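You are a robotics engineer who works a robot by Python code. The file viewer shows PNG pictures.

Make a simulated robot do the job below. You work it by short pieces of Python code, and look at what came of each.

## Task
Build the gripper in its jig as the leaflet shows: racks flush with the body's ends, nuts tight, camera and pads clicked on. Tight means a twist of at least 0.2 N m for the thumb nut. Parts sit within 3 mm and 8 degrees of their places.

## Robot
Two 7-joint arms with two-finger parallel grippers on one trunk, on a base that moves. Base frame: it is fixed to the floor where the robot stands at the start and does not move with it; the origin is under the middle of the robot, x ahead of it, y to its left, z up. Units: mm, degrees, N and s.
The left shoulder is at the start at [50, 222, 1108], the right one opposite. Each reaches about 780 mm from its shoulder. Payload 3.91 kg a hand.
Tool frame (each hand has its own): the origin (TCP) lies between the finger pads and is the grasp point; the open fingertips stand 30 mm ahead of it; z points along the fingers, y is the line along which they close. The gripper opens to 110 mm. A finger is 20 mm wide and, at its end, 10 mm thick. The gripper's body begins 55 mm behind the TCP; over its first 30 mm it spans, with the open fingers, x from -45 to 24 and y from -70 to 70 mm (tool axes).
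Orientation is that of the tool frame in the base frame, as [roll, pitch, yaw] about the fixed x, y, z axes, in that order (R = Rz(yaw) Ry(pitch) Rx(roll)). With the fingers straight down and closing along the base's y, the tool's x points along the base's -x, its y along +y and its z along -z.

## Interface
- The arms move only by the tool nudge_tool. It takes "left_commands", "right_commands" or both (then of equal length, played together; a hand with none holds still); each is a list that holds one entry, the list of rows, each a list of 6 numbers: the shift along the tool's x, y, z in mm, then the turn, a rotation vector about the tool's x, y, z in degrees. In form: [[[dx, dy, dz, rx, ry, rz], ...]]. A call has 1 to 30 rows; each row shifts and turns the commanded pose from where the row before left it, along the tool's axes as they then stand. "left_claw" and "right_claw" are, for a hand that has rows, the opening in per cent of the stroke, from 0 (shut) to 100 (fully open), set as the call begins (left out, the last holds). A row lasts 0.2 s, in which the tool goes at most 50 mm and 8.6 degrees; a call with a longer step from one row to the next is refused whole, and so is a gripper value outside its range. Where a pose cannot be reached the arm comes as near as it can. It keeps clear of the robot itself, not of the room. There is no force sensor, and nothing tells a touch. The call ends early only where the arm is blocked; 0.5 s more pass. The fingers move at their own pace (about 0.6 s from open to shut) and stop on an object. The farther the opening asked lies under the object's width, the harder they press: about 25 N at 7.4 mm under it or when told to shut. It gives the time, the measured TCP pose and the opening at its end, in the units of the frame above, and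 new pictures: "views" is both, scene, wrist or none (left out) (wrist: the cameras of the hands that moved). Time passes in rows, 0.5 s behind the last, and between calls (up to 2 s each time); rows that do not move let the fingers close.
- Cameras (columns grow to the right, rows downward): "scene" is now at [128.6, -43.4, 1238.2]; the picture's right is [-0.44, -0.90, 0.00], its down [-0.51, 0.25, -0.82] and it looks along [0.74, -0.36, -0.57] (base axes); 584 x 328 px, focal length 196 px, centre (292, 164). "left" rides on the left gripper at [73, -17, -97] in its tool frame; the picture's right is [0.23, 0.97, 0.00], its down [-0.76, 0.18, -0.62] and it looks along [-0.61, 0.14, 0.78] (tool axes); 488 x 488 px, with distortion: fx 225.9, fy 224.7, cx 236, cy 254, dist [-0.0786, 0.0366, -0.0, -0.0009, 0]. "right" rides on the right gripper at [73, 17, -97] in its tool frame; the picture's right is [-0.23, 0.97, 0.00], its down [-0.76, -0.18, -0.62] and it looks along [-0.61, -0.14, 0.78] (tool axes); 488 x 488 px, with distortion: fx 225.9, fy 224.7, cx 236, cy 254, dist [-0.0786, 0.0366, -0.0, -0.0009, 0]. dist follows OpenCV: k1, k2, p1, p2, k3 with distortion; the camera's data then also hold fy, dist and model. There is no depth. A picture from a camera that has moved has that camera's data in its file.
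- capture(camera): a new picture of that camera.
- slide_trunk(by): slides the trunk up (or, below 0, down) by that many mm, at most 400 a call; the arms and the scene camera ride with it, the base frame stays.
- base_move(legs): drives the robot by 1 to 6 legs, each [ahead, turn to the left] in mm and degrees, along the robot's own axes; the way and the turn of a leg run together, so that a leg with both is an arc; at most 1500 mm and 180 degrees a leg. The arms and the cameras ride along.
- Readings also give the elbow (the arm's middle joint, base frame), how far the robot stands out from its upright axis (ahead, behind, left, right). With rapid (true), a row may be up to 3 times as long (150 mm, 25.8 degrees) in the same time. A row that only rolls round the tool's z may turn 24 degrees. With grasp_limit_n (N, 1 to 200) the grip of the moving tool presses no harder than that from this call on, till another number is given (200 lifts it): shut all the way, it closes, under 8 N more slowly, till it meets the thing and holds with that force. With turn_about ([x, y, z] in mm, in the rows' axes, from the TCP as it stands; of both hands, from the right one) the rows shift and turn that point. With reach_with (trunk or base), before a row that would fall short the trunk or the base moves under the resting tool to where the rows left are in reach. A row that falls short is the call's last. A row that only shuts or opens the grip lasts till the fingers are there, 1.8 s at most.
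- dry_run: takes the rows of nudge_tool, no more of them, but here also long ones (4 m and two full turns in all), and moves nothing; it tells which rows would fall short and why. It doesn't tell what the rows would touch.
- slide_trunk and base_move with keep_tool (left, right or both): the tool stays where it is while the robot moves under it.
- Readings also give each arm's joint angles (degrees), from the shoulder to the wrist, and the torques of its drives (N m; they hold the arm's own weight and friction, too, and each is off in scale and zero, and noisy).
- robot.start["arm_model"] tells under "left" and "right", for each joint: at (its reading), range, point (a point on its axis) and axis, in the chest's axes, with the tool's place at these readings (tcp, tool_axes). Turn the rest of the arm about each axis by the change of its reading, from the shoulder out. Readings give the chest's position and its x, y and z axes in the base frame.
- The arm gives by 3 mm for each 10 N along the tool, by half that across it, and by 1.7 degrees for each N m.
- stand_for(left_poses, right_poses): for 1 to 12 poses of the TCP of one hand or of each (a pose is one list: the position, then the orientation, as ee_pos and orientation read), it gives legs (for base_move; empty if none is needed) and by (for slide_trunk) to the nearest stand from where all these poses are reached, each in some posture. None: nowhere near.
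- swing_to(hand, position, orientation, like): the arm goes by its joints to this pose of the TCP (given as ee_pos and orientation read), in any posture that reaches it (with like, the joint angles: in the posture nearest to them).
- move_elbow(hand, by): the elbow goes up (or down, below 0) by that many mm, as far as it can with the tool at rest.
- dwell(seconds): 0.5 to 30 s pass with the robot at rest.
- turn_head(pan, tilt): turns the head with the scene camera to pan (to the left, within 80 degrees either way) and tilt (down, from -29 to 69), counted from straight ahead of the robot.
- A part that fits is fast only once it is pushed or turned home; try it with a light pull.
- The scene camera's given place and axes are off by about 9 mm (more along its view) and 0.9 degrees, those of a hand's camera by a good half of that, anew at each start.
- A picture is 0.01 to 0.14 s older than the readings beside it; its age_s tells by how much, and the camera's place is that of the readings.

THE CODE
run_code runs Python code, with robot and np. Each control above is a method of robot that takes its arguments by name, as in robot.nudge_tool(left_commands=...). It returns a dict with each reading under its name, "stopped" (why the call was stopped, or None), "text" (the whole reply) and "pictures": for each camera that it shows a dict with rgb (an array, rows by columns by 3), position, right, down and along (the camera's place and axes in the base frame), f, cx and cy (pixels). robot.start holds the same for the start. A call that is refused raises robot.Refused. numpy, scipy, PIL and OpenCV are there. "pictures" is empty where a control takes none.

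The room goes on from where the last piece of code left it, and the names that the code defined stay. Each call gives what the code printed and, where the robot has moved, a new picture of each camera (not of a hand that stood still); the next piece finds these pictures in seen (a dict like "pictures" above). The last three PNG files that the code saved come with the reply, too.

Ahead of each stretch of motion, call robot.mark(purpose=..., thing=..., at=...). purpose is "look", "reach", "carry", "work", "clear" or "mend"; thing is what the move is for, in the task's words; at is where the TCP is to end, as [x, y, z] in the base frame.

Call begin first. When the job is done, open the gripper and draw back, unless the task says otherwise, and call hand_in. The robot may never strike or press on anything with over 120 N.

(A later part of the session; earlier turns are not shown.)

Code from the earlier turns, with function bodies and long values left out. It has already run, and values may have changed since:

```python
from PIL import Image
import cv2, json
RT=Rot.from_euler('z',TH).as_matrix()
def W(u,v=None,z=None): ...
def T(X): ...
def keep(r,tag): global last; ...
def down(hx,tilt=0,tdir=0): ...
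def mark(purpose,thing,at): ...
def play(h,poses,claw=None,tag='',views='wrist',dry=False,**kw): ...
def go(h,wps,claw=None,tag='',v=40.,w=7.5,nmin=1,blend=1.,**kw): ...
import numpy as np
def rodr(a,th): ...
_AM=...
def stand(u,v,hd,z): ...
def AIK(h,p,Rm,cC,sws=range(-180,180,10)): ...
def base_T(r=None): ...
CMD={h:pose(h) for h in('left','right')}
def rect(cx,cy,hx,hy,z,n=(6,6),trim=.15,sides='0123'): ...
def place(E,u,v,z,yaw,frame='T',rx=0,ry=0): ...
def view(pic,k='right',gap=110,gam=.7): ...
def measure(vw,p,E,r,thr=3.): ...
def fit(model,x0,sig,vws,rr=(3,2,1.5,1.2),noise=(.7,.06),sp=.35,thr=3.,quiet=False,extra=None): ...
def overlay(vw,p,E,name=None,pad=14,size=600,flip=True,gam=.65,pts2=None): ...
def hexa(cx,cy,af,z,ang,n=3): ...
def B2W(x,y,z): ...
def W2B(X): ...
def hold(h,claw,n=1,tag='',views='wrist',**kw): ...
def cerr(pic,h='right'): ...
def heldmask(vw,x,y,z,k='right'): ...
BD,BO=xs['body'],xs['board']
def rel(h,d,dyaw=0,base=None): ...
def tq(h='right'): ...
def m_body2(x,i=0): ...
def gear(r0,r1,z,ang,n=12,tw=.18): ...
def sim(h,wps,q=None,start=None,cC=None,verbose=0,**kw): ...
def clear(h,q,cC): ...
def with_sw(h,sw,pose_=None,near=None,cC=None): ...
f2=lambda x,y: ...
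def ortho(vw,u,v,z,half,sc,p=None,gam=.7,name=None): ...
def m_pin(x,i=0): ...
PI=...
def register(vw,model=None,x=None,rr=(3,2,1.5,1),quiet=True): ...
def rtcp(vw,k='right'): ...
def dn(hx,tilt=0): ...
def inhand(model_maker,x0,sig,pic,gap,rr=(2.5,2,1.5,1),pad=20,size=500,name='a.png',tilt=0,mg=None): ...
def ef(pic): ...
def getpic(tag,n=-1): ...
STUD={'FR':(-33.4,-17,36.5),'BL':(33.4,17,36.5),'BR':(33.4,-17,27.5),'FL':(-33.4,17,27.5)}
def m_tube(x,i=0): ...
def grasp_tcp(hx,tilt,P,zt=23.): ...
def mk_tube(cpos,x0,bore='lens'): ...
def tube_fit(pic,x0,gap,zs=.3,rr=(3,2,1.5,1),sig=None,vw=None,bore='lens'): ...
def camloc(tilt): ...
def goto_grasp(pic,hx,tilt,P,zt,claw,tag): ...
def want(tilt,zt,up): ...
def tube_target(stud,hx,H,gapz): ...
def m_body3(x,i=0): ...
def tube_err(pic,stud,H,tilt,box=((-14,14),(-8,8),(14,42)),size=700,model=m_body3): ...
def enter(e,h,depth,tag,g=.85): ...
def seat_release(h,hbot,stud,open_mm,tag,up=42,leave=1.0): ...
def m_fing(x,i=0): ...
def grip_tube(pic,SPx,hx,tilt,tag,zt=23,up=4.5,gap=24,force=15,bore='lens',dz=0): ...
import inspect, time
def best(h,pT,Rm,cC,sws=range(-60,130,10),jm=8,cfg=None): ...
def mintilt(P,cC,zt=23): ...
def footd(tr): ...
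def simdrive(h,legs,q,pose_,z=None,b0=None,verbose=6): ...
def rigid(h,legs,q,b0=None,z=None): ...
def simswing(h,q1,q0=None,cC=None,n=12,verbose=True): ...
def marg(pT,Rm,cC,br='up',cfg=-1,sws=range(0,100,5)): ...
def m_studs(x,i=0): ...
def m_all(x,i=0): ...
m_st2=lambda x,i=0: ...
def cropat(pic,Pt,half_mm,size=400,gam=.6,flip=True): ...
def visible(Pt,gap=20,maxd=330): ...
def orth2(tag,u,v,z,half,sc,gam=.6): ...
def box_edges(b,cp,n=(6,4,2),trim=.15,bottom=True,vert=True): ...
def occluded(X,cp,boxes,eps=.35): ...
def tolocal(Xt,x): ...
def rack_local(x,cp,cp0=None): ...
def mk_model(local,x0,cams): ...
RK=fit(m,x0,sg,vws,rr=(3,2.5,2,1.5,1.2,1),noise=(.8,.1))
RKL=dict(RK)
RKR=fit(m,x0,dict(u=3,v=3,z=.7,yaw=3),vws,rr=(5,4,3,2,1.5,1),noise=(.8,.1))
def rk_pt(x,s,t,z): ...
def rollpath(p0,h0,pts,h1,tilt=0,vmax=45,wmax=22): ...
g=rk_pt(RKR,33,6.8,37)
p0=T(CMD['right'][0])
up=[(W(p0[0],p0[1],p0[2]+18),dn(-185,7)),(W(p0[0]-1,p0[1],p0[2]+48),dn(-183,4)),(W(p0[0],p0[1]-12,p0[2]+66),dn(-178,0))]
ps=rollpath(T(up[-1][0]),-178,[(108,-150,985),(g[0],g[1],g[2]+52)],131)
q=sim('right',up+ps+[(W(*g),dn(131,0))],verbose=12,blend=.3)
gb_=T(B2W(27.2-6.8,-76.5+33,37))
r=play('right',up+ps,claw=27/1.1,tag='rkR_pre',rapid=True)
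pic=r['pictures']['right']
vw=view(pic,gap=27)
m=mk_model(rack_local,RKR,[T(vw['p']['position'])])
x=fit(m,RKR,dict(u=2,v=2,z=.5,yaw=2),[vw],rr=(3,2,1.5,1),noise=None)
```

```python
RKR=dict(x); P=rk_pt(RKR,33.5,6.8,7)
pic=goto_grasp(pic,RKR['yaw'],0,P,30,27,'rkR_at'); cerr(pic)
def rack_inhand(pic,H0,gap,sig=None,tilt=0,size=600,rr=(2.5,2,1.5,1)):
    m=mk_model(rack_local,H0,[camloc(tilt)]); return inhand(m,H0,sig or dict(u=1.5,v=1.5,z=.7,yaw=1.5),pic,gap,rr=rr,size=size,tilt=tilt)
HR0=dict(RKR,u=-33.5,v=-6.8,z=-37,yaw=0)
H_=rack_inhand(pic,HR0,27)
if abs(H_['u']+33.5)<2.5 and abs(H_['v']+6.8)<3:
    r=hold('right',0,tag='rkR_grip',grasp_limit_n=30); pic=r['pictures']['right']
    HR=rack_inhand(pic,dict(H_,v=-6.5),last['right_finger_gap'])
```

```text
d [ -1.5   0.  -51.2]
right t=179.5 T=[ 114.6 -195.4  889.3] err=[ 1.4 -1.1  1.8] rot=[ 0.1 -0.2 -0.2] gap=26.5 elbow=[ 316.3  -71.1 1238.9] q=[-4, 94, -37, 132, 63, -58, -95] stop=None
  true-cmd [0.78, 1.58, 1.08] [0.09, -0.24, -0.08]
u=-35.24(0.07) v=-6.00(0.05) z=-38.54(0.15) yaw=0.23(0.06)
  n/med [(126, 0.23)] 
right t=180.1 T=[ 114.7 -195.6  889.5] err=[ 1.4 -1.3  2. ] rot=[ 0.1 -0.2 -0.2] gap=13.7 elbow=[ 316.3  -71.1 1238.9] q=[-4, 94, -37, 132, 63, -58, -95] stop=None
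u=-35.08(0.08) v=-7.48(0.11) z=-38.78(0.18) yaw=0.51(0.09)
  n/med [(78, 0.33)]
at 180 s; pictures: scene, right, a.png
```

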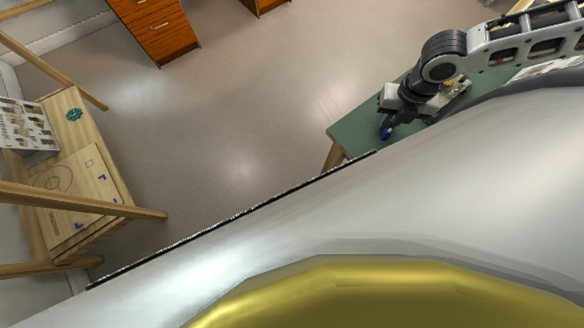

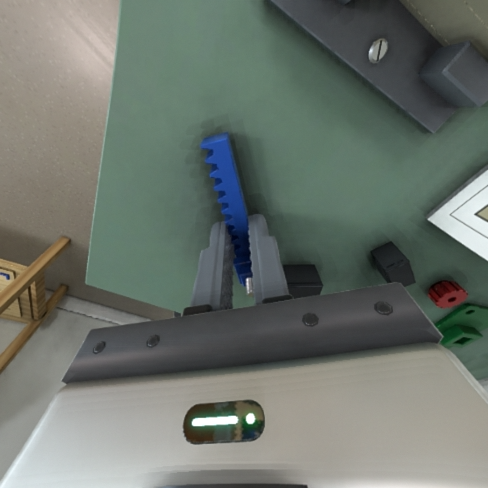

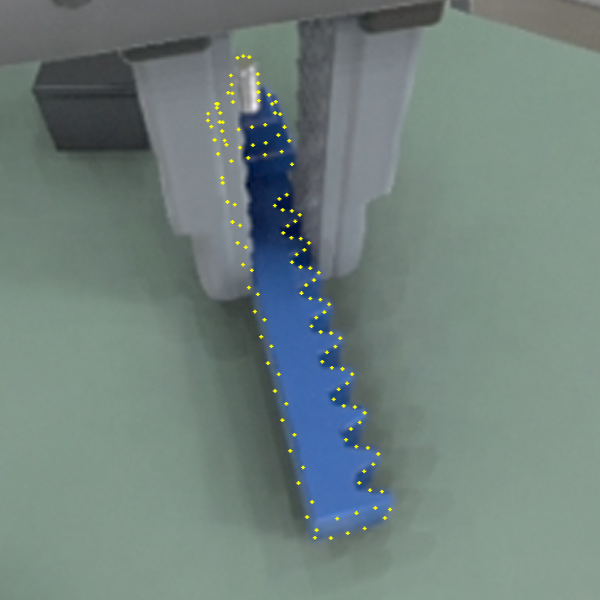

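```python
def rack_target(side,H,zb,xb=26.9,yb=76.3):
    sg=1 if side=='back' else -1; yaw=90*sg; hx=yaw-H['yaw']
    o=T(B2W(sg*xb,-sg*yb,zb)); return o-rodr(np.array([0,0,1.]),np.radians(hx))@[H['u'],H['v'],H['z']],hx
HR.update(v=-7.0,yaw=.3)
tgt,hxr=rack_target('back',HR,23.5); tgt=tgt-[0,.3,.7]; print(tgt,hxr)
p0=T(CMD['right'][0])
wp=[(W(p0[0],p0[1],p0[2]+60),dn(129,0)),(W(p0[0]+10,p0[1]+50,985),dn(112,0)),(W(tgt[0],tgt[1]-6,982),dn(hxr,0)),(W(*tgt),dn(hxr,0))]
q=sim('right',wp)
mark('carry','rack',W(tgt[0],tgt[1],tgt[2]-23))
r=go('right',wp,tag='rkR_hover',v=32,blend=.8); pic=r['pictures']['right']; cerr(pic)
HR2=rack_inhand(pic,HR,last['right_finger_gap'],size=700)
```

```text
[145.3 -32.5 945.2] 89.7
 sim: arm 65 hand 69 err 0.0 jm 25 elbow_u 344 sw 43 q [10, 115, -55, 111, 104, -43, -102]
right t=182.6 T=[145.9 -34.6 943.8] err=[ 0.6 -2.1 -1.4] rot=[ 0.2 -0.2 -0. ] gap=13.7 elbow=[ 337.   -95.  1341.9] q=[11, 114, -56, 111, 103, -43, -101] stop=None
  true-cmd [0.59, -1.35, -1.57] [0.08, -0.18, 0.04]
u=-35.37(0.08) v=-7.03(0.09) z=-39.12(0.19) yaw=0.06(0.08)
  n/med [(78, 0.21)]
at 183 s; pictures: scene, right, a.png
```

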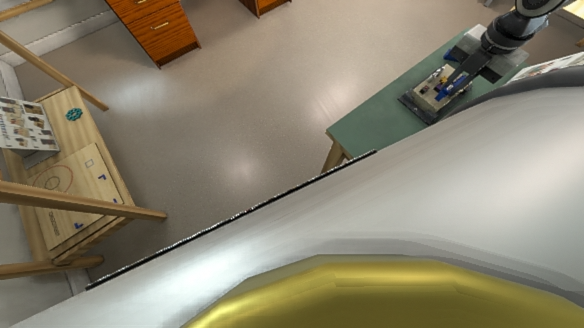

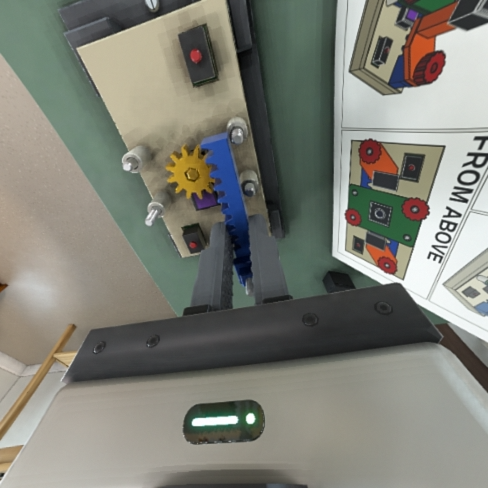

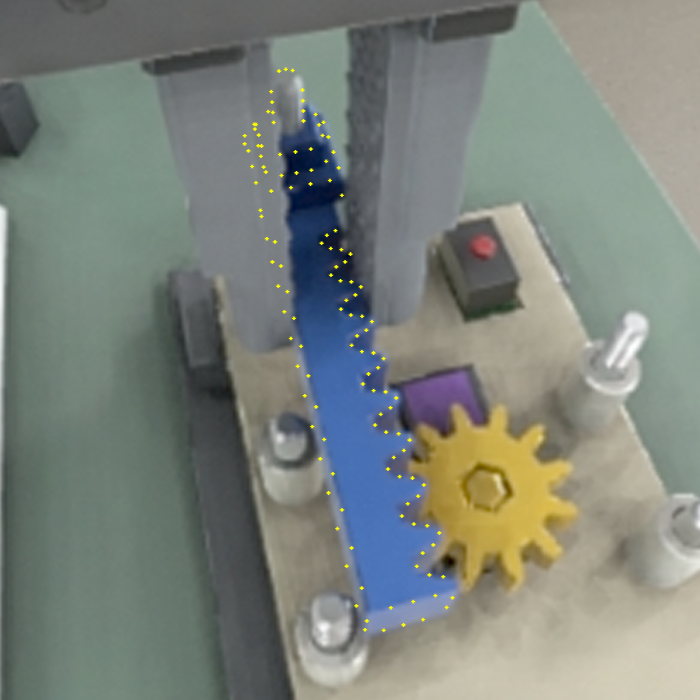

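```python
print(PI)
def m_core(x,i=0):
    """body outline, switch tops, pinion, spacer tops"""
    E=[rect(0,0,x['hw'],x['hl'],0,(12,22),.06)]+[rect(a*21.7,a*56.3,6.28,9.74,11.1,(4,5)) for a in(-1,1)]+[hexa(0,0,8.4,18,90+m_core.ph,2),gear(PI['r0'],PI['r1'],18,m_core.ph,tw=PI['tw'])]
    return place(np.vstack(E),x['u'],x['v'],x['z'],x['yaw'])
m_core.ph=0
def rack_err(pic,H,side,size=700,refit=True):
    gap=last['right_finger_gap']; 
    if refit: H=rack_inhand(pic,H,gap,sig=dict(u=.5,v=.4,z=.4,yaw=.5),rr=(1.5,1.2,1))
    v0=view(pic,gap=gap); heldmask(v0,(H['u']-1,H['u']+97),(-H['v']-14.5,-H['v']+.8),(-H['z']-19,-H['z']))
    vh=register(v0,m_core,quiet=False); tp_,Rt_=rtcp(vh); Rl=RT.T@Rt_@(RT.T@dn(0,0)).T
    Rz=rodr(np.array([0,0,1.]),np.radians(H['yaw']))
    f=lambda s,t,z:W2B(W(T(tp_)+Rl@(np.array([H['u'],H['v'],H['z']])+Rz@[s,t,z])))
    a,b,c,d=f(0,0,0),f(59.5,0,0),f(93.5,0,0),f(H['g0']+6*H['p'],0,0)
    print('stud end',a.round(2).tolist(),'at spacer1',b.round(2).tolist(),'at spacer2',c.round(2).tolist(),'gap6 y',round(d[1],2),'yaw',round(np.degrees(np.arctan2(c[1]-a[1],c[0]-a[0])),2),'roll',np.degrees(Rl[:2,2]).round(2).tolist(),'tcp-cmd',(T(tp_)-T(CMD['right'][0])).round(2).tolist())
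    vp=dict(vh,m=v0['m']); pn=fit(m_pin,dict(PI,u=BD['u'],v=BD['v'],z=BD['z']+18,ga=m_core.ph,da=90),dict(u=.5,v=.5,ga=3),[vp],rr=(1.5,1),noise=None,quiet=True); print('pinion',round(pn['u']-BD['u'],2),round(pn['v']-BD['v'],2),'phase',round(pn['ga'],1))
    rack_err.ph=pn['ga']; rack_err.vh=vh
    pts=[(0,0),(0,H['Wd'])]
    for k in range(9):
        g_=H['g0']+k*H['p']; pts+=[(g_-H['gt'],H['Wd']),(g_-H['gb'],H['rt']),(g_+H['gb'],H['rt']),(g_+H['gt'],H['Wd'])]
    pts+=[(H['L'],H['Wd']),(H['L'],0)]; poly=np.array([f(s,t,0)[:2] for s,t in pts])
    im=ortho(vh,BD['u'],BD['v'],BD['z']+18,42,8.5); n=im.shape[0]
    cv2.polylines(im,[np.round((np.c_[poly[:,0],-poly[:,1]]*8.5+n/2)*8).astype(np.int32)],True,(255,0,0),1,cv2.LINE_AA,3)
    for a_,b_,_ in STUD.values(): cv2.circle(im,(int((n/2+a_*8.5)*8),int((n/2-b_*8.5)*8)),int(6.1*8.5*8),(255,0,255),1,cv2.LINE_AA,3)
    Image.fromarray(np.hstack([im,overlay(vh,vh['p'],m_core(BD),size=n)])).save('a.png')
    return H,a,b,c,d
HR,a,b,c,d=rack_err(pic,HR2,'back')
```

```text
{'u': np.float64(470.83542011487407), 'v': np.float64(1.20878990995055), 'z': np.float64(856.1802438073656), 'r0': np.float64(13.313730793712734), 'r1': np.float64(17.15064906336017), 'ga': np.float64(3.3531502038693946), 'af': np.float64(8.118823785143835), 'da': np.float64(0.3012414101884836), 'tw': np.float64(0.21275098742274623)}
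u=-35.38(0.07) v=-7.03(0.09) z=-39.15(0.18) yaw=0.06(0.08)
  n/med [(78, 0.22)] 
u=124.68(0.04) v=9.39(0.05) z=883.72(0.14) yaw=0.18(0.04)
  n/med [(88, 0.21)] 
stud end [28.01, -78.66, 20.75] at spacer1 [28.4, -19.16, 20.83] at spacer2 [28.62, 14.84, 20.88] gap6 y -3.31 yaw 89.63 roll [-0.18, -0.08] tcp-cmd [1.07, -1.79, -1.64]
pinion -0.03 0.16 phase -2.8
at 183 s; pictures: a.png
```

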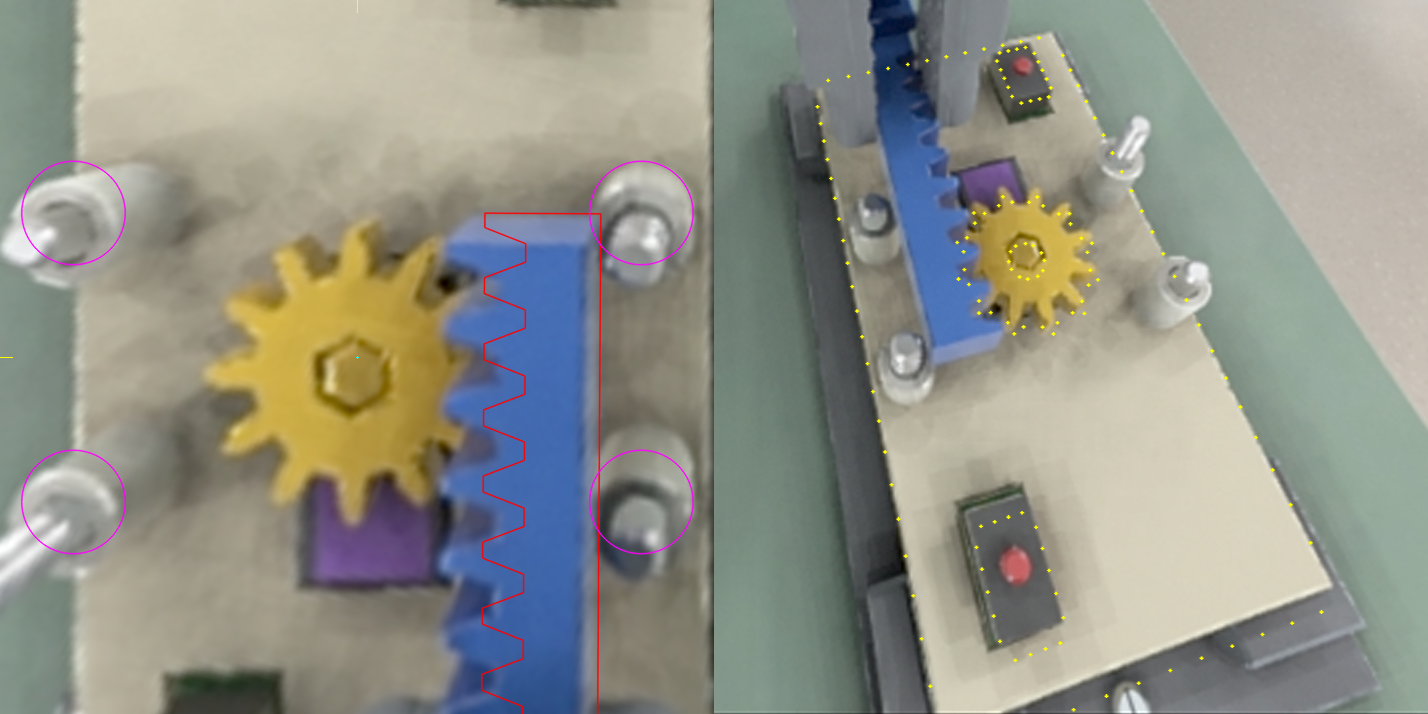

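```python
def register(vw,model=None,x=None,rr=(3,2,1.5,1),quiet=True,init=None):
    """shift the view's camera so that the body lies at BD"""
    x=x or BD; x0=dict(x)
    if init is not None: x0.update(u=x['u']+init[0],v=x['v']+init[1],z=x['z']+init[2])
    b=fit(model or m_body2,x0,dict(u=2,v=2,z=1.5,yaw=.2),[vw],rr=rr,noise=None,quiet=quiet)
    d=np.array([b[k]-x[k] for k in('u','v','z','yaw')]); q=dict(vw['p']); Rz=rodr(np.array([0,0,1.]),-np.radians(d[3])); o=W(b['u'],b['v'],b['z'])
    q['position']=Rz@(q['position']-o)+W(x['u'],x['v'],x['z'])
    for k in('right','down','along'): q[k]=Rz@q[k]
    register.d=d; return dict(vw,p=q,d=d)
def score(vw,E):
    ok,uv,n,y=measure(vw,vw['p'],E,1.); return np.minimum(y[ok],25).sum()
def coarse(vw,model,x=None,rng=4):
    x=x or BD; bestv=None
    for du in np.arange(-rng,rng+.1,1.):
        for dv in np.arange(-rng,rng+.1,1.):
            s=score(vw,model(dict(x,u=x['u']+du,v=x['v']+dv)))
            if bestv is None or s>bestv[0]: bestv=(s,du,dv)
    return [bestv[1],bestv[2],0]
src=inspect.getsource(rack_err).replace("vh=register(v0,m_core,quiet=False)","vh=register(v0,m_core,quiet=False,init=coarse(v0,m_core))")
exec(src); rack_err_src=src
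HR,a,b,c,d=rack_err(pic,HR,'back')
```

```text
u=-35.38(0.07) v=-7.02(0.09) z=-39.16(0.18) yaw=0.06(0.08)
  n/med [(78, 0.22)] 
u=124.52(0.04) v=6.92(0.04) z=883.30(0.12) yaw=0.11(0.04)
  n/med [(116, 0.3)] 
stud end [28.27, -76.16, 21.16] at spacer1 [28.59, -16.66, 21.24] at spacer2 [28.77, 17.34, 21.29] gap6 y -0.81 yaw 89.69 roll [-0.18, -0.08] tcp-cmd [1.29, 0.7, -1.23]
pinion -0.1 0.27 phase -0.8
at 183 s; pictures: a.png
```

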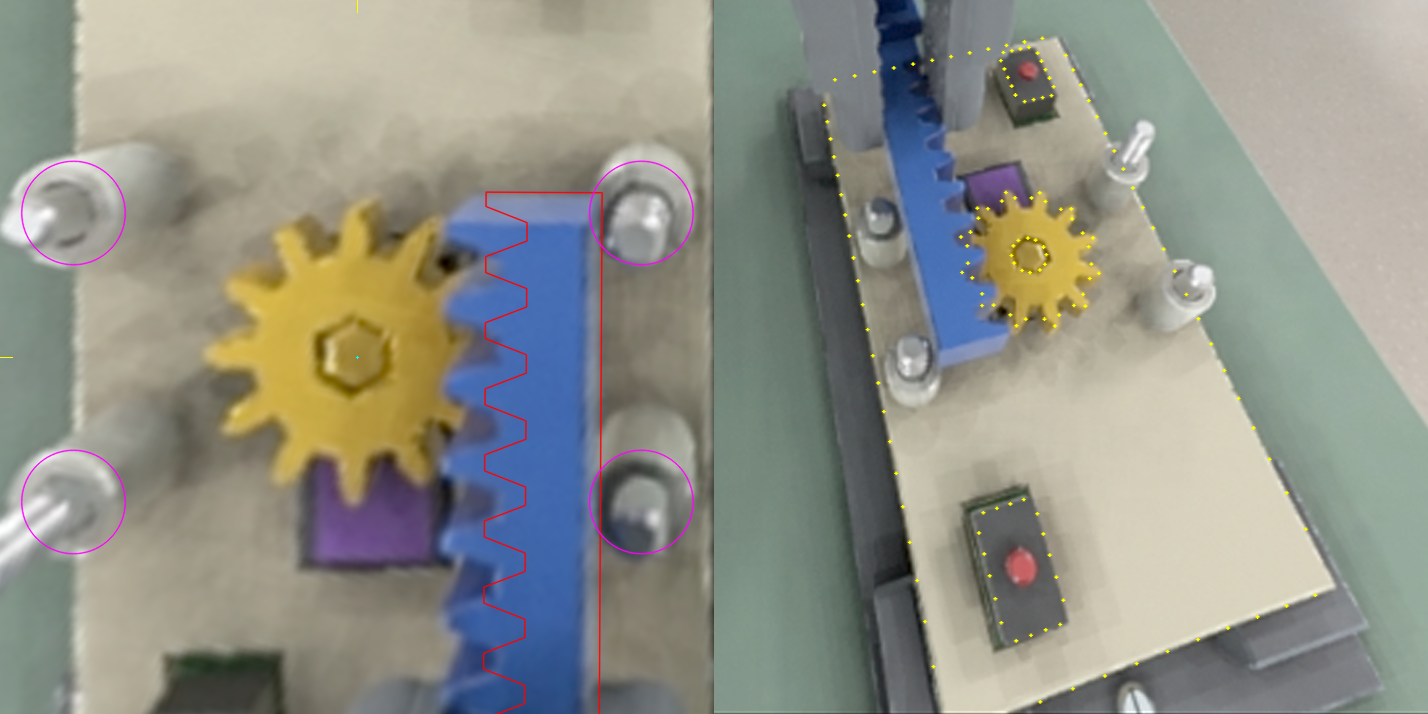

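```python
def shift(d,dyaw=0,fr=(.5,.85,1.),tag='',**kw):
    d=np.array(d,float); return play('right',[rel('right',d*f,dyaw*f) for f in fr],tag=tag,**kw)['pictures']['right']
pic=shift([-1.6,.7,-.8],.3,tag='rkR_s1')
HR,a,b,c,d=rack_err(pic,HR,'back')
```

```text
right t=183.3 T=[144.1 -34.1 944.1] err=[ 0.4 -2.3 -0.3] rot=[ 0.2 -0.2 -0.3] gap=13.7 elbow=[ 339.1  -94.2 1340.2] q=[11, 114, -55, 111, 103, -44, -101] stop=None
u=-35.40(0.07) v=-6.99(0.09) z=-39.15(0.17) yaw=0.02(0.07)
  n/med [(81, 0.18)] 
u=126.07(0.04) v=7.85(0.04) z=884.07(0.12) yaw=0.09(0.04)
  n/med [(106, 0.28)] 
stud end [26.31, -75.72, 22.12] at spacer1 [26.63, -16.22, 22.19] at spacer2 [26.82, 17.78, 22.22] gap6 y -0.37 yaw 89.69 roll [-0.22, -0.06] tcp-cmd [0.91, 0.47, 0.51]
pinion -0.18 0.16 phase -0.3
at 183 s; pictures: scene, a.png
```

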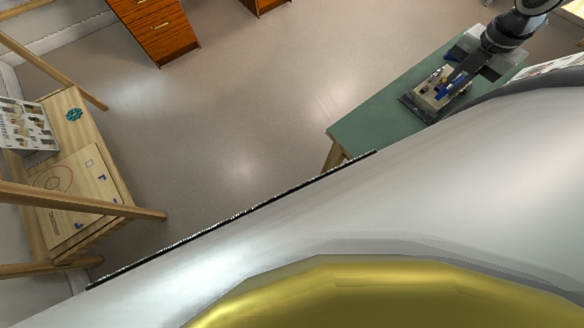

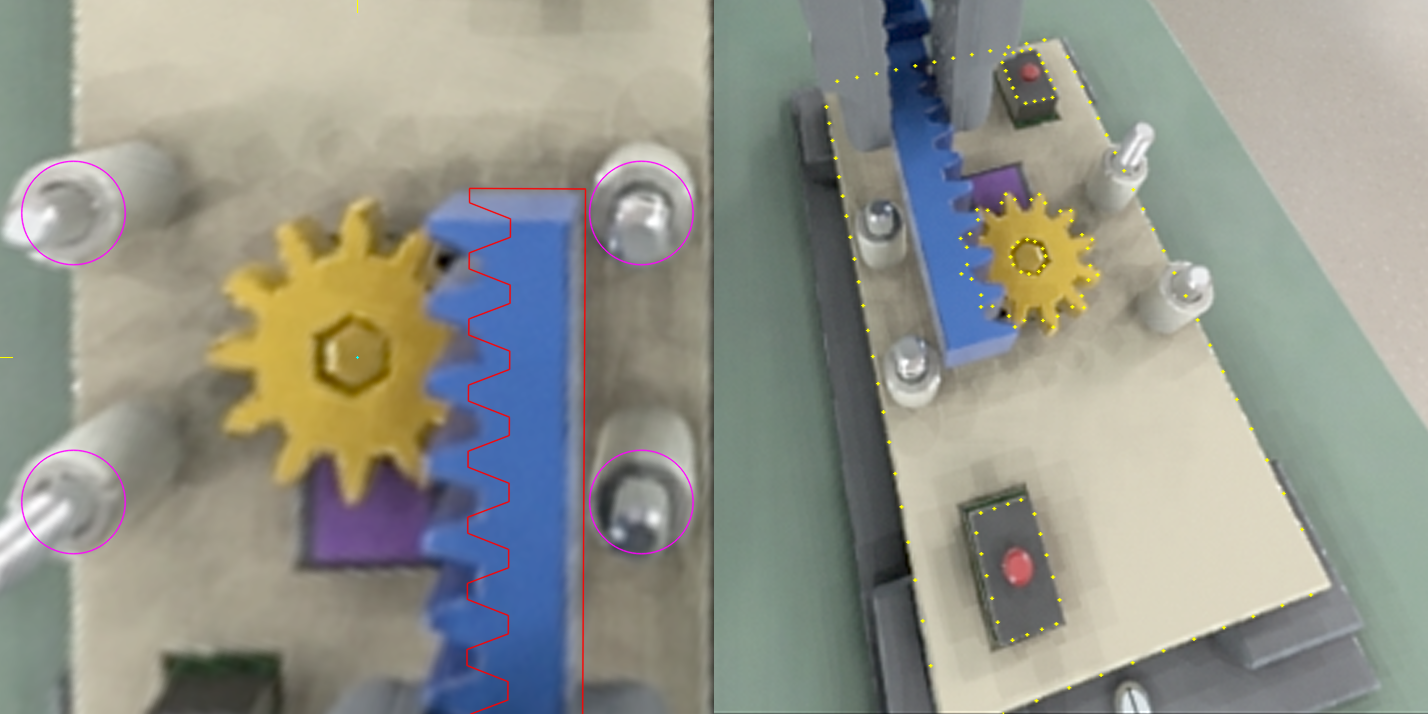

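```python
pic=shift([.1,.3,-7.5],.15,fr=(.3,.5,.7,1.),tag='rkR_in1')
HR_,a,b,c,d=rack_err(pic,HR,'back')
```

```text
right t=184.6 T=[144.3 -32.6 937.1] err=[ 0.4 -1.1  0.2] rot=[ 0.1 -0.1  0. ] gap=13.7 elbow=[ 338.7  -92.9 1332.7] q=[11, 113, -55, 110, 102, -43, -101] stop=None
u=-35.43(0.07) v=-6.98(0.09) z=-39.21(0.17) yaw=0.00(0.07)
  n/med [(80, 0.17)] 
u=124.36(0.04) v=7.39(0.04) z=883.86(0.11) yaw=0.16(0.04)
  n/med [(95, 0.21)] 
stud end [26.27, -75.26, 13.78] at spacer1 [26.11, -15.76, 13.96] at spacer2 [26.01, 18.24, 14.06] gap6 y 0.09 yaw 90.16 roll [-0.13, -0.17] tcp-cmd [0.56, 0.52, -0.19]
pinion -0.49 -0.06 phase -2.2
at 185 s; pictures: scene, right, a.png
```

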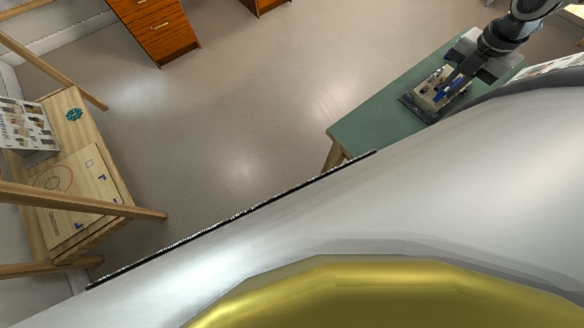

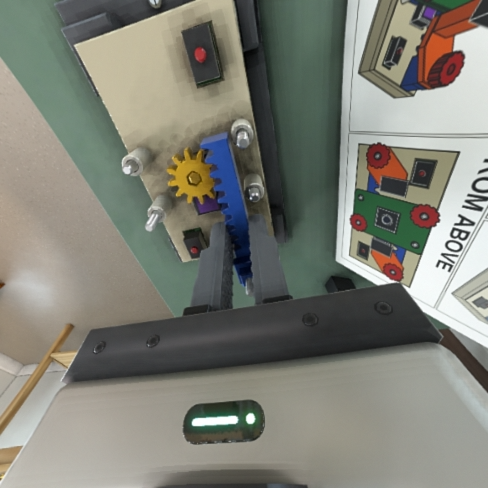

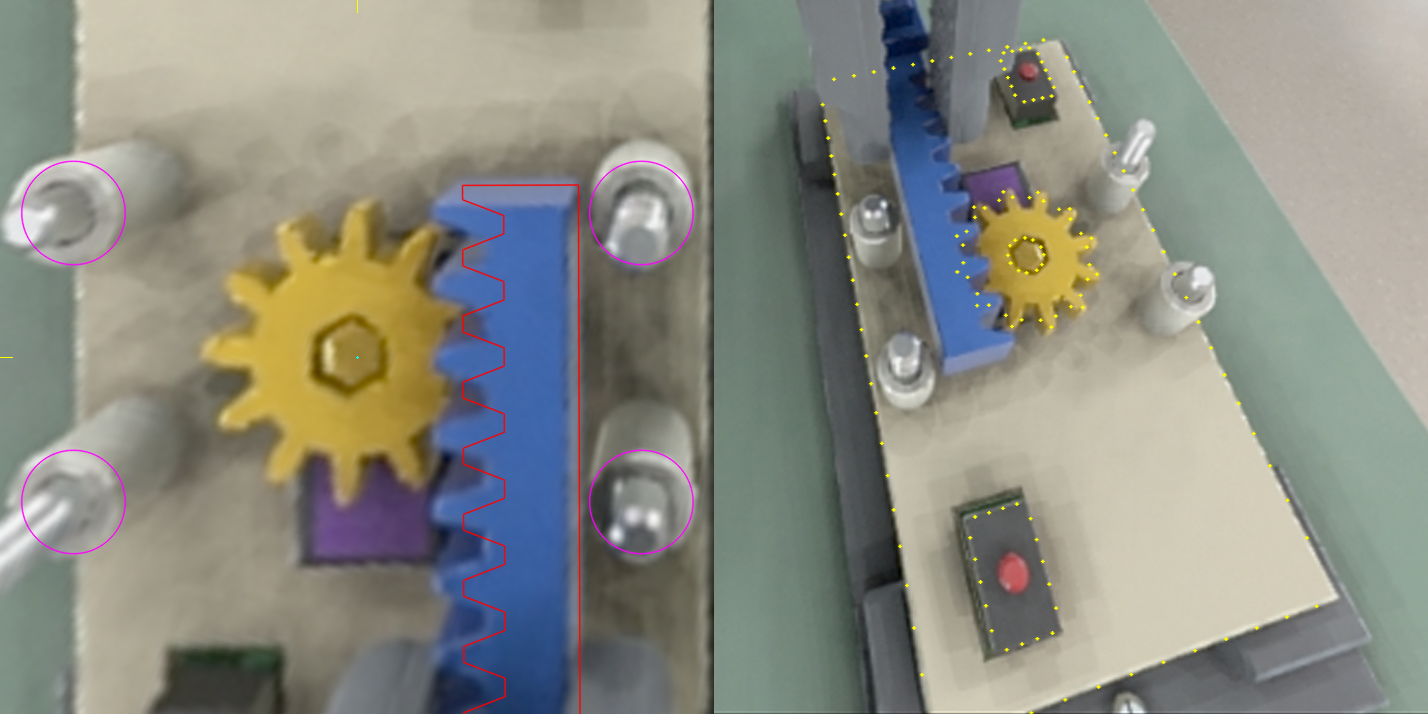

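```python
r=play('right',[rel('right',[.4,0,-3]),rel('right',[.7,0,-8]),rel('right',[.7,0,-12]),rel('right',[.7,0,-14.3])],tag='rkR_in2'); pic=r['pictures']['right']
m_core.ph=-1
HR_,a,b,c,d=rack_err(pic,HR,'back')
```

```text
right t=185.6 T=[145.3 -33.7 925.1] err=[ 0.7 -2.3  2.5] rot=[-0.1 -0.3  0.3] gap=13.7 elbow=[ 332.   -88.4 1325. ] q=[10, 111, -55, 109, 100, -43, -101] stop=None
u=-35.44(0.08) v=-7.01(0.09) z=-39.19(0.19) yaw=0.06(0.08)
  n/med [(77, 0.25)] 
u=125.66(0.04) v=9.06(0.03) z=884.57(0.09) yaw=0.06(0.04)
  n/med [(97, 0.21)] 
stud end [26.89, -75.8, 1.51] at spacer1 [26.67, -16.3, 1.44] at spacer2 [26.54, 17.7, 1.39] gap6 y -0.45 yaw 90.22 roll [-0.37, 0.07] tcp-cmd [0.28, 0.16, 1.64]
pinion -0.38 0.04 phase -2.6
at 186 s; pictures: scene, right, a.png
```

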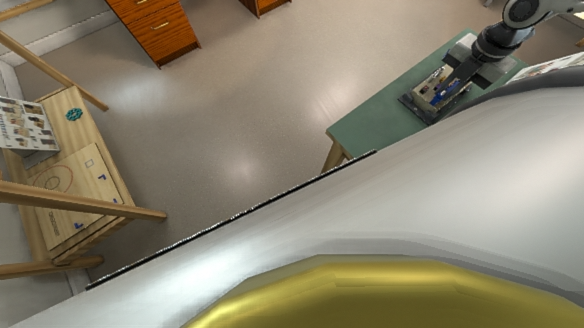

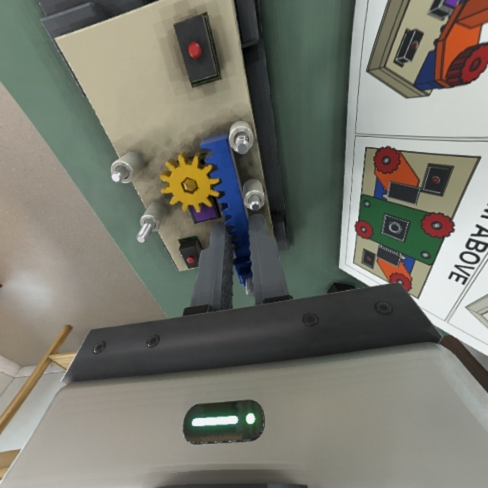

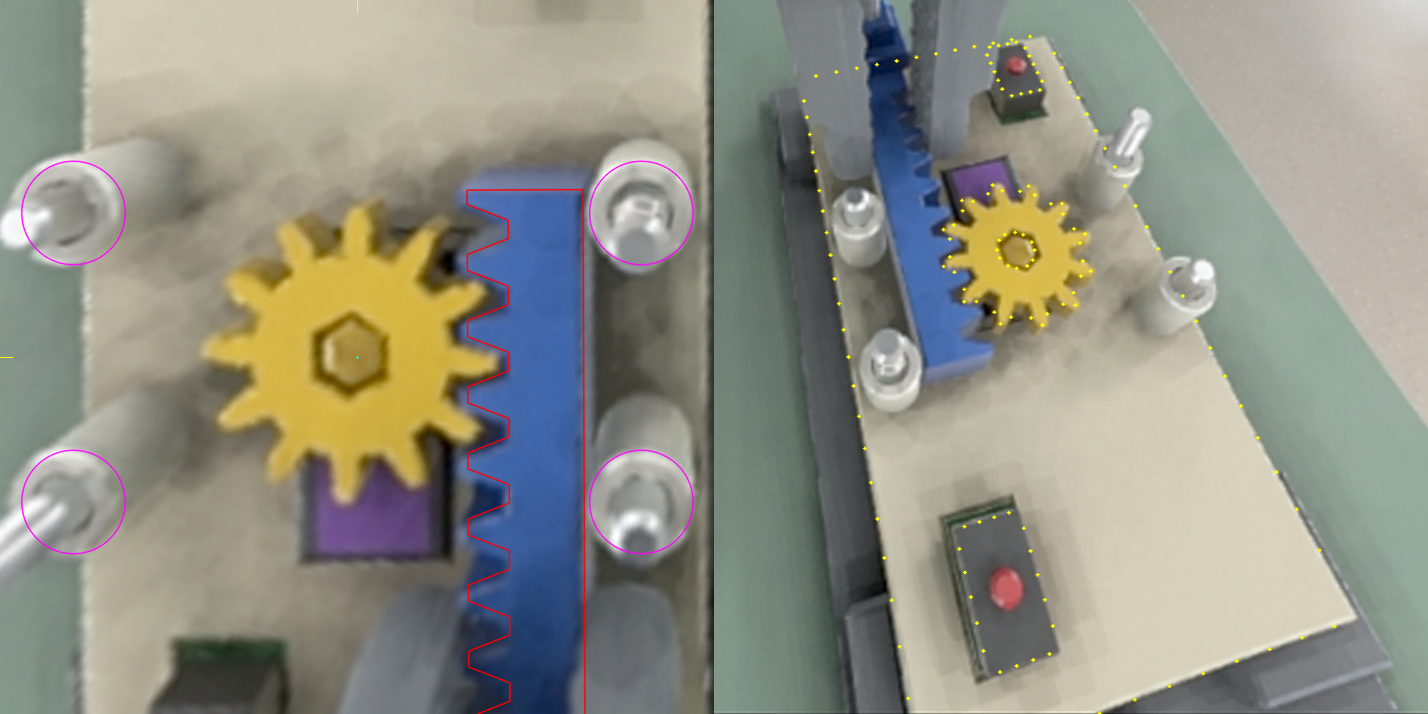

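```python
tq()
pic=shift([.2,0,-2.0],0,fr=(.6,1.),tag='rkR_in3'); tq()
HR_,a,b,c,d=rack_err(pic,HR,'back')
```

```text
torques [3.34, 14.54, 3.01, -0.62, -0.05, 0.25, -0.05]
right t=186.2 T=[145.  -33.5 925. ] err=[ 0.2 -2.   4.4] rot=[ 0.  -0.2  0.2] gap=13.7 elbow=[ 332.   -88.4 1325. ] q=[10, 111, -55, 109, 100, -43, -101] stop=None
  torques [2.14, 13.07, 2.21, 0.03, -0.09, 0.29, 0.04]
u=-35.46(0.08) v=-6.97(0.09) z=-39.21(0.19) yaw=0.04(0.07)
  n/med [(77, 0.18)] 
u=125.67(0.04) v=9.05(0.03) z=884.71(0.10) yaw=0.01(0.04)
  n/med [(91, 0.17)] 
stud end [26.73, -75.49, 1.36] at spacer1 [26.46, -15.99, 1.29] at spacer2 [26.3, 18.01, 1.25] gap6 y -0.14 yaw 90.26 roll [-0.31, 0.06] tcp-cmd [-0.05, 0.48, 3.51]
pinion -0.38 -0.08 phase -2.5
at 186 s; pictures: scene, a.png
```

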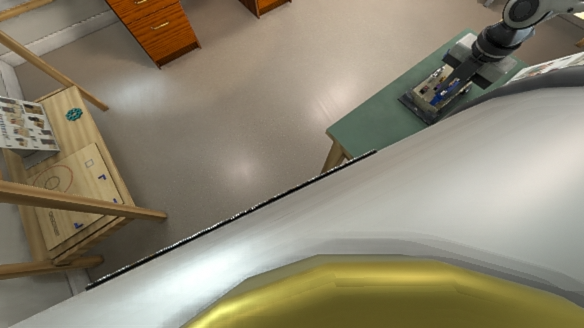

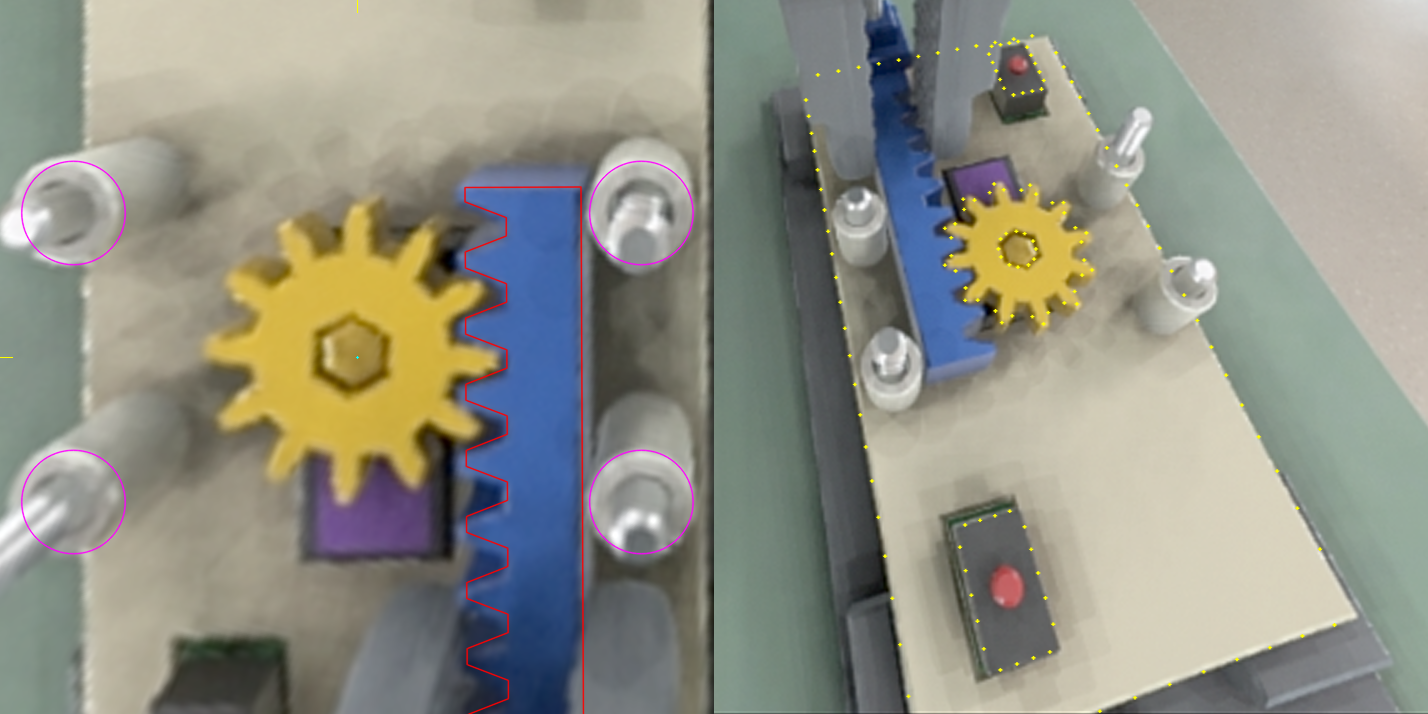

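```python
mark('clear','rack',rel('right',[0,0,60])[0])
r=play('right',[rel('right',[0,0,2.5]),rel('right',[0,0,3.2])],claw=20/1.1,tag='rkR_rel'); pic=r['pictures']['right']
v0=view(pic,gap=20); vh=register(v0,m_core,quiet=False,init=coarse(v0,m_core))
o=T(B2W(26.8,-76,0)); x0=dict(RK,u=o[0],v=o[1],z=o[2]+1,yaw=90); m=mk_model(rack_local,x0,[T(vh['p']['position'])])
RB=fit(m,x0,dict(u=1,v=1,z=1,yaw=1),[vh],rr=(2,1.5,1),noise=None); overlay(vh,vh['p'],m(RB),'a.png',size=700); print(W2B(W(RB['u'],RB['v'],RB['z'])))
gL=rk_pt(RKL,34,6.8,38); print(gL)
wp=[rel('right',[0,0,60]),(W(120,60,990),dn(65,0)),(W(gL[0],gL[1],960),dn(34.7,0)),(W(*gL),dn(34.7,0))]
q=sim('right',wp,verbose=6); go('right',wp,dry=True)
```

```text
right t=187.1 T=[144.9 -33.6 924.6] err=[ 0.2 -2.2  0.8] rot=[-0.1 -0.2  0.3] gap=20.5 elbow=[ 334.5  -87.5 1324.6] q=[10, 111, -56, 109, 100, -42, -100] stop=None
u=125.58(0.04) v=9.07(0.03) z=884.58(0.09) yaw=0.00(0.04)
  n/med [(101, 0.22)] 
u=151.87(0.08) v=-66.46(0.08) z=884.96(0.17) yaw=90.16(0.07)
  n/med [(99, 0.23)] 
[ 26.6 -75.5   1.3]
[ 80.6 168.2 887.3]
   [145, -31, 934] [11, 112, -56, 109, 102, -43, -101] sw 44 el [336, -89, 1332] cl 102 64 e 0.0
   [132, 17, 987] [13, 114, -50, 100, 112, -53, -100] sw 49 el [340, -94, 1343] cl 151 103 e 0.0
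   [105, 102, 978] [4, 97, -28, 72, 105, -70, -88] sw 66 el [317, -70, 1262] cl 104 124 e 0.0
   [81, 167, 935] [42, 66, -22, 33, 61, -87, -90] sw 117 el [229, -79, 1150] cl 92 114 e 0.0
   [81, 168, 887] [49, 59, -24, 17, 57, -79, -97] sw 121 el [194, -89, 1142] cl 55 91 e 0.0
 sim: arm 50 hand 64 err 0.0 jm 25 elbow_u 346 sw 121 q [49, 59, -24, 17, 57, -79, -97]
every row is in reach
at 187 s; pictures: scene, right, a.png
```

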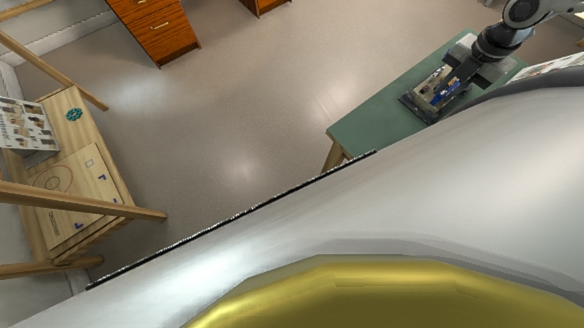

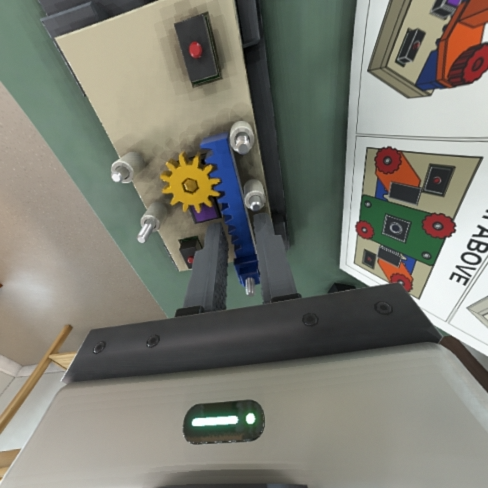

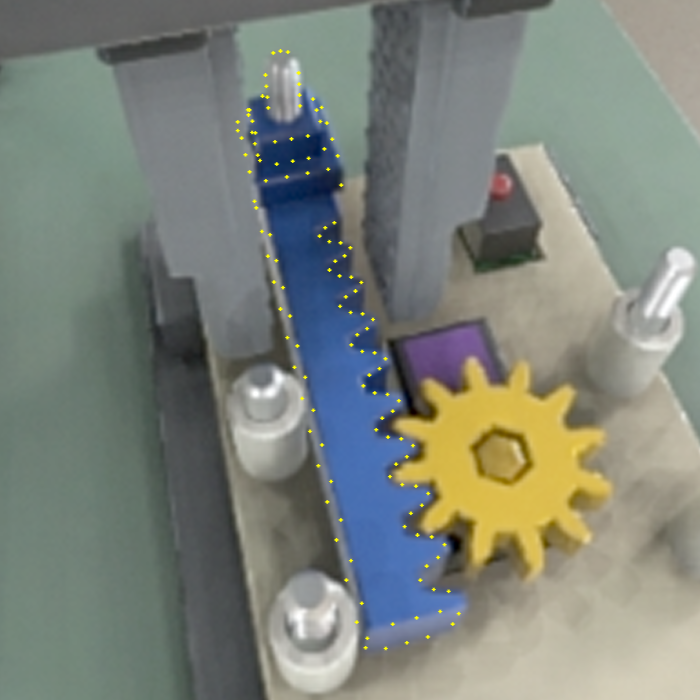

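```python
bx,by,bh=base_T(); q0=np.array(last['right_joint angles'])
gF=T(B2W(-20.2,76.3-34,39))
for hd,z in ((bh,1150),(180,1231),(180,1180)):
    print('==',hd,z); cC=stand(bx,by,hd,z); S0_=(W(130,20,990),dn(70,0))
    q=with_sw('right',35,S0_,q0,cC)
    if q is None: q=with_sw('right',45,S0_,q0,cC)
    print(q.round())
    q=sim('right',[(W(gL[0],gL[1],960),dn(34.7,0)),(W(*gL),dn(34.7,0))],q=q,start=S0_,cC=cC)
    q=sim('right',[(W(gL[0],gL[1],960),dn(34.7,0)),(W(gF[0],gF[1]+20,990),dn(-80,0)),(W(*gF),dn(-90,0))],q=q,start=(W(*gL),dn(34.7,0)),cC=cC)
    for hb in (11.6,-78.4,-168.4,101.6):
        print('   board',hb,marg((396,-204,882),dn(hb,0),cC,br='any'),best('right',(396,-204,882),dn(hb,0),cC,cfg=-1) and round(best('right',(396,-204,882),dn(hb,0),cC,cfg=-1)[4]))
    print('   nut1',marg((315,-168,882),dn(-90,0),cC,br='any'),'nut2',marg((482,86,882),dn(-100,0),cC,br='any'),'top',marg((420,60,1190),dn(-100,0),cC,br='any'))
```

```text
== 167.72811585977186 1150
[   3.  132.  -45.  100.  135.  -54. -107.]
 sim: arm 56 hand 90 err 2.3 jm 0 elbow_u 311 sw 21 q [-66, 117, 0, 39, 156, -64, -97]
 sim: arm 65 hand 94 err 0.0 jm 0 elbow_u 246 sw 18 q [-23, 130, -38, 89, 153, -43, 41]
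   board 11.6 None None
   board -78.4 None None
   board -168.4 None None
   board 101.6 None None
   nut1 None nut2 (21, 30, [53, 126, -117, 70, 141, -51, 7]) top (6, 85, [57, 140, -55, 69, 110, -109, 28])
== 180 1231
[  26.  127.  -79.  101.  125.  -44. -107.]
 sim: arm 55 hand 91 err 0.0 jm 22 elbow_u 285 sw 54 q [21, 83, -60, 30, 121, -66, -96]
 sim: arm 65 hand 94 err 0.0 jm 16 elbow_u 235 sw 18 q [-4, 115, -66, 87, 147, -34, 39]
   board 11.6 None 30
   board -78.4 None 39
   board -168.4 None 33
   board 101.6 None 38
   nut1 None nut2 (10, 45, [89, 137, -136, 50, 126, -56, 2]) top None
== 180 1180
[  24.  133.  -74.  102.  131.  -50. -110.]
 sim: arm 55 hand 91 err 0.0 jm 15 elbow_u 290 sw 50 q [7, 92, -48, 40, 125, -67, -93]
 sim: arm 65 hand 94 err 0.0 jm 9 elbow_u 223 sw 17 q [-2, 124, -67, 91, 152, -38, 35]
   board 11.6 None 30
   board -78.4 None 39
   board -168.4 None 33
   board 101.6 None 38
   nut1 None nut2 (10, 35, [75, 137, -134, 56, 137, -56, 0]) top None
at 187 s; pictures: none, as the robot has not moved
```

```python
def listik(pT,Rm,cC,sws=range(-40,131,10),cfg=-1,mincl=10):
    o=[(sw,round(m),round(clear('right',q,cC)[0]),q.round().astype(int).tolist()) for sw,q,m in AIK('right',W(*pT),Rm,cC,sws) if np.sign(q[5])==cfg and m>2]
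    return [a for a in o if a[2]>mincl]
for hd in (120,130,140,150,168,180,190,200):
    cC=stand(bx,by,hd,1236); print('==',hd,T(cC[0]+cC[1]@_AM['right']['pt'][1]).round())
    for nm,pT in (('board',(396,-204,882)),('nut1',(315,-168,882)),('cam',(240,-242,890)),('finB',(486,-114,915))):
        sh=T(cC[0]+cC[1]@_AM['right']['pt'][1]); az=np.degrees(np.arctan2(pT[1]-sh[1],pT[0]-sh[0]))
        o=listik(pT,dn(az+180,0),cC); print('  ',nm,[(a[0],a[1],a[2]) for a in o], max(o,key=lambda a:min(a[1],a[2]))[3] if o else '')
```

```text
== 120 [ 439. -436. 1236.]
   board [(30, 7, 27)] [-59, 136, 4, 129, 60, -28, 105]
   nut1 [] 
   cam [(50, 4, 58), (60, 12, 41), (70, 22, 25), (80, 33, 17), (90, 38, 18), (100, 30, 28), (110, 23, 21), (120, 16, 20), (130, 9, 25)] [57, 46, -87, 122, 60, -85, 61]
   finB [(-40, 8, 37), (-30, 3, 47), (10, 6, 30)] [112, 3, 139, 114, -95, -37, -66]
== 130 [ 409. -409. 1236.]
   board [(10, 8, 22), (20, 15, 26), (30, 18, 22)] [-48, 122, -13, 135, 49, -31, 116]
   nut1 [] 
   cam [(60, 7, 35), (70, 18, 16), (100, 30, 20), (110, 22, 24), (120, 15, 21), (130, 9, 25)] [30, 55, -60, 130, 52, -93, 60]
   finB [(-40, 14, 36), (-30, 11, 46), (-20, 9, 54), (-10, 7, 60), (-10, 2, 60), (10, 6, 32), (10, 16, 32)] [-32, 131, -39, 119, 121, -11, 55]
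== 140 [ 376. -388. 1236.]
   board [(-40, 2, 16), (-10, 8, 12), (10, 3, 21), (10, 16, 21), (20, 9, 26), (20, 31, 26)] [-29, 116, -42, 138, 33, -28, 137]
   nut1 [] 
   cam [(100, 29, 17), (110, 22, 24), (120, 16, 21), (130, 9, 24)] [2, 60, -34, 137, 48, -93, 62]
   finB [(-40, 22, 36), (-30, 22, 46), (-30, 4, 46), (-20, 22, 54), (-20, 9, 54), (-10, 24, 60), (-10, 14, 60), (10, 22, 36)] [145, 47, 123, 121, -112, -10, -63]
== 150 [ 339. -373. 1236.]
   board [(10, 14, 23), (20, 33, 30), (130, 11, 19)] [20, 114, -96, 139, 31, -30, 139]
   nut1 [] 
   cam [(20, 6, 58), (30, 7, 58), (40, 6, 58), (50, 5, 48), (100, 29, 25), (110, 23, 21), (120, 16, 19), (130, 10, 24)] [-31, 65, -6, 142, 46, -86, 71]
   finB [(-40, 34, 36), (-40, 11, 36), (-30, 33, 46), (-30, 17, 46), (-20, 20, 53), (-20, 20, 53), (-10, 5, 59), (-10, 21, 59), (10, 22, 45), (20, 20, 11)] [125, 47, 113, 120, -88, -36, -74]
== 168 [ 268. -363. 1236.]
   board [(-10, 14, 18), (10, 6, 32), (20, 5, 35), (110, 7, 35), (120, 4, 35), (130, 2, 35)] [30, 121, -133, 135, -23, -20, -152]
   nut1 [] 
   cam [] 
   finB [(-40, 4, 34), (-40, 31, 34), (-30, 22, 44), (-20, 16, 51), (-10, 13, 57), (10, 8, 60), (110, 4, 18), (120, 12, 40), (130, 7, 60)] [-14, 113, -116, 113, -96, -37, -65]
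== 180 [ 221. -368. 1236.]
   board [] 
   nut1 [] 
   cam [] 
   finB [(110, 4, 60), (120, 12, 60), (130, 8, 60)] [-54, -10, 99, 105, 56, -100, 45]
== 190 [ 183. -380. 1236.]
   board [] 
   nut1 [] 
   cam [] 
   finB [(110, 4, 60), (120, 8, 60), (130, 10, 57)] [-48, -12, 116, 95, 49, -105, 36]
== 200 [ 148. -399. 1236.]
   board [] 
   nut1 [] 
   cam [] 
   finB [(110, 2, 57), (120, 4, 55), (130, 7, 52)] [-50, -16, 123, 84, 49, -102, 32]
at 187 s; pictures: none, as the robot has not moved
```

```python
yl=RKL['yaw']; RL_=down(yl,5,yl+90)
PL=rk_pt(RKL,34.5,6.8,10); gL=PL-(RL_[:,2]@RT)*28
p0=T(CMD['right'][0])
wp=[rel('right',[0,0,52]),(W(125,50,985),down(68,2,yl+90)),(W(*(gL-(RL_[:,2]@RT)*75)),RL_),(W(*(gL-(RL_[:,2]@RT)*52)),RL_)]
q=sim('right',wp+[(W(*gL),RL_)],verbose=5)
q=sim('right',[(W(gL[0],gL[1],950),RL_),(W(92,120,985),dn(-25,0)),(W(gF[0],gF[1]+10,985),dn(-90,0)),(W(*gF),dn(-90,0))],q=q,start=(W(*gL),RL_),verbose=8)
```

```text
[145, -31, 933] [11, 112, -56, 109, 102, -43, -101] sw 44 el [336, -89, 1332] cl 101 64 e 0.0
   [135, 8, 980] [13, 115, -52, 103, 111, -50, -101] sw 47 el [342, -96, 1346] cl 148 96 e 0.0
   [116, 76, 980] [9, 106, -43, 84, 111, -58, -91] sw 54 el [328, -79, 1306] cl 132 116 e 0.0
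   [93, 140, 966] [11, 85, -19, 61, 88, -76, -80] sw 86 el [308, -69, 1203] cl 58 116 e 0.0
   [83, 166, 897] [29, 68, -22, 40, 71, -76, -86] sw 105 el [255, -80, 1139] cl 64 88 e 0.0
   [82, 167, 887] [30, 66, -23, 37, 70, -75, -87] sw 106 el [249, -82, 1134] cl 55 84 e 0.0
 sim: arm 51 hand 64 err 0.0 jm 30 elbow_u 344 sw 106 q [30, 66, -23, 37, 70, -75, -87]
   [82, 167, 897] [30, 68, -22, 39, 70, -76, -86] sw 105 el [253, -81, 1139] cl 65 89 e 0.0
   [86, 150, 962] [23, 77, -18, 54, 76, -84, -57] sw 100 el [286, -71, 1173] cl 54 120 e 0.0
   [91, 126, 981] [13, 83, -15, 62, 84, -85, -20] sw 92 el [305, -69, 1197] cl 56 136 e 0.0
   [97, 98, 985] [1, 97, -23, 73, 104, -71, 16] sw 68 el [315, -69, 1262] cl 105 138 e 0.0
   [103, 70, 985] [2, 105, -34, 82, 112, -62, 51] sw 56 el [317, -76, 1303] cl 132 126 e 0.0
   [105, 51, 923] [-3, 99, -33, 84, 106, -56, 64] sw 56 el [314, -70, 1270] cl 91 94 e 0.0
 sim: arm 52 hand 89 err 0.0 jm 30 elbow_u 317 sw 56 q [-3, 99, -33, 84, 106, -56, 64]
at 187 s; pictures: none, as the robot has not moved
```

```python
mark('reach','rack',W(*gL))
r=go('right',wp,tag='rkL_pre',blend=.6,claw=24/1.1); pic=r['pictures']['right']; cerr(pic)
vw=view(pic,gap=24); m=mk_model(rack_local,RKL,[T(vw['p']['position'])])
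x=fit(m,RKL,dict(u=2,v=2,z=.7,yaw=2),[vw],rr=(3,2,1.5,1),noise=None,); overlay(vw,vw['p'],m(x),'a.png',size=700)
```

```text
right t=189.9 T=[ 85.8 160.  940. ] err=[ 0.8 -2.8  1. ] rot=[-0.2 -0.2 -0.2] gap=23.6 elbow=[ 275.9  -75.1 1155.9] q=[25, 74, -19, 49, 74, -81, -81] stop=None
  true-cmd [0.34, -2.06, 0.41] [-0.24, -0.22, -0.12]
u=55.53(0.11) v=143.59(0.06) z=849.65(0.23) yaw=34.72(0.08)
  n/med [(126, 0.21)]
at 190 s; pictures: scene, right, a.png
```

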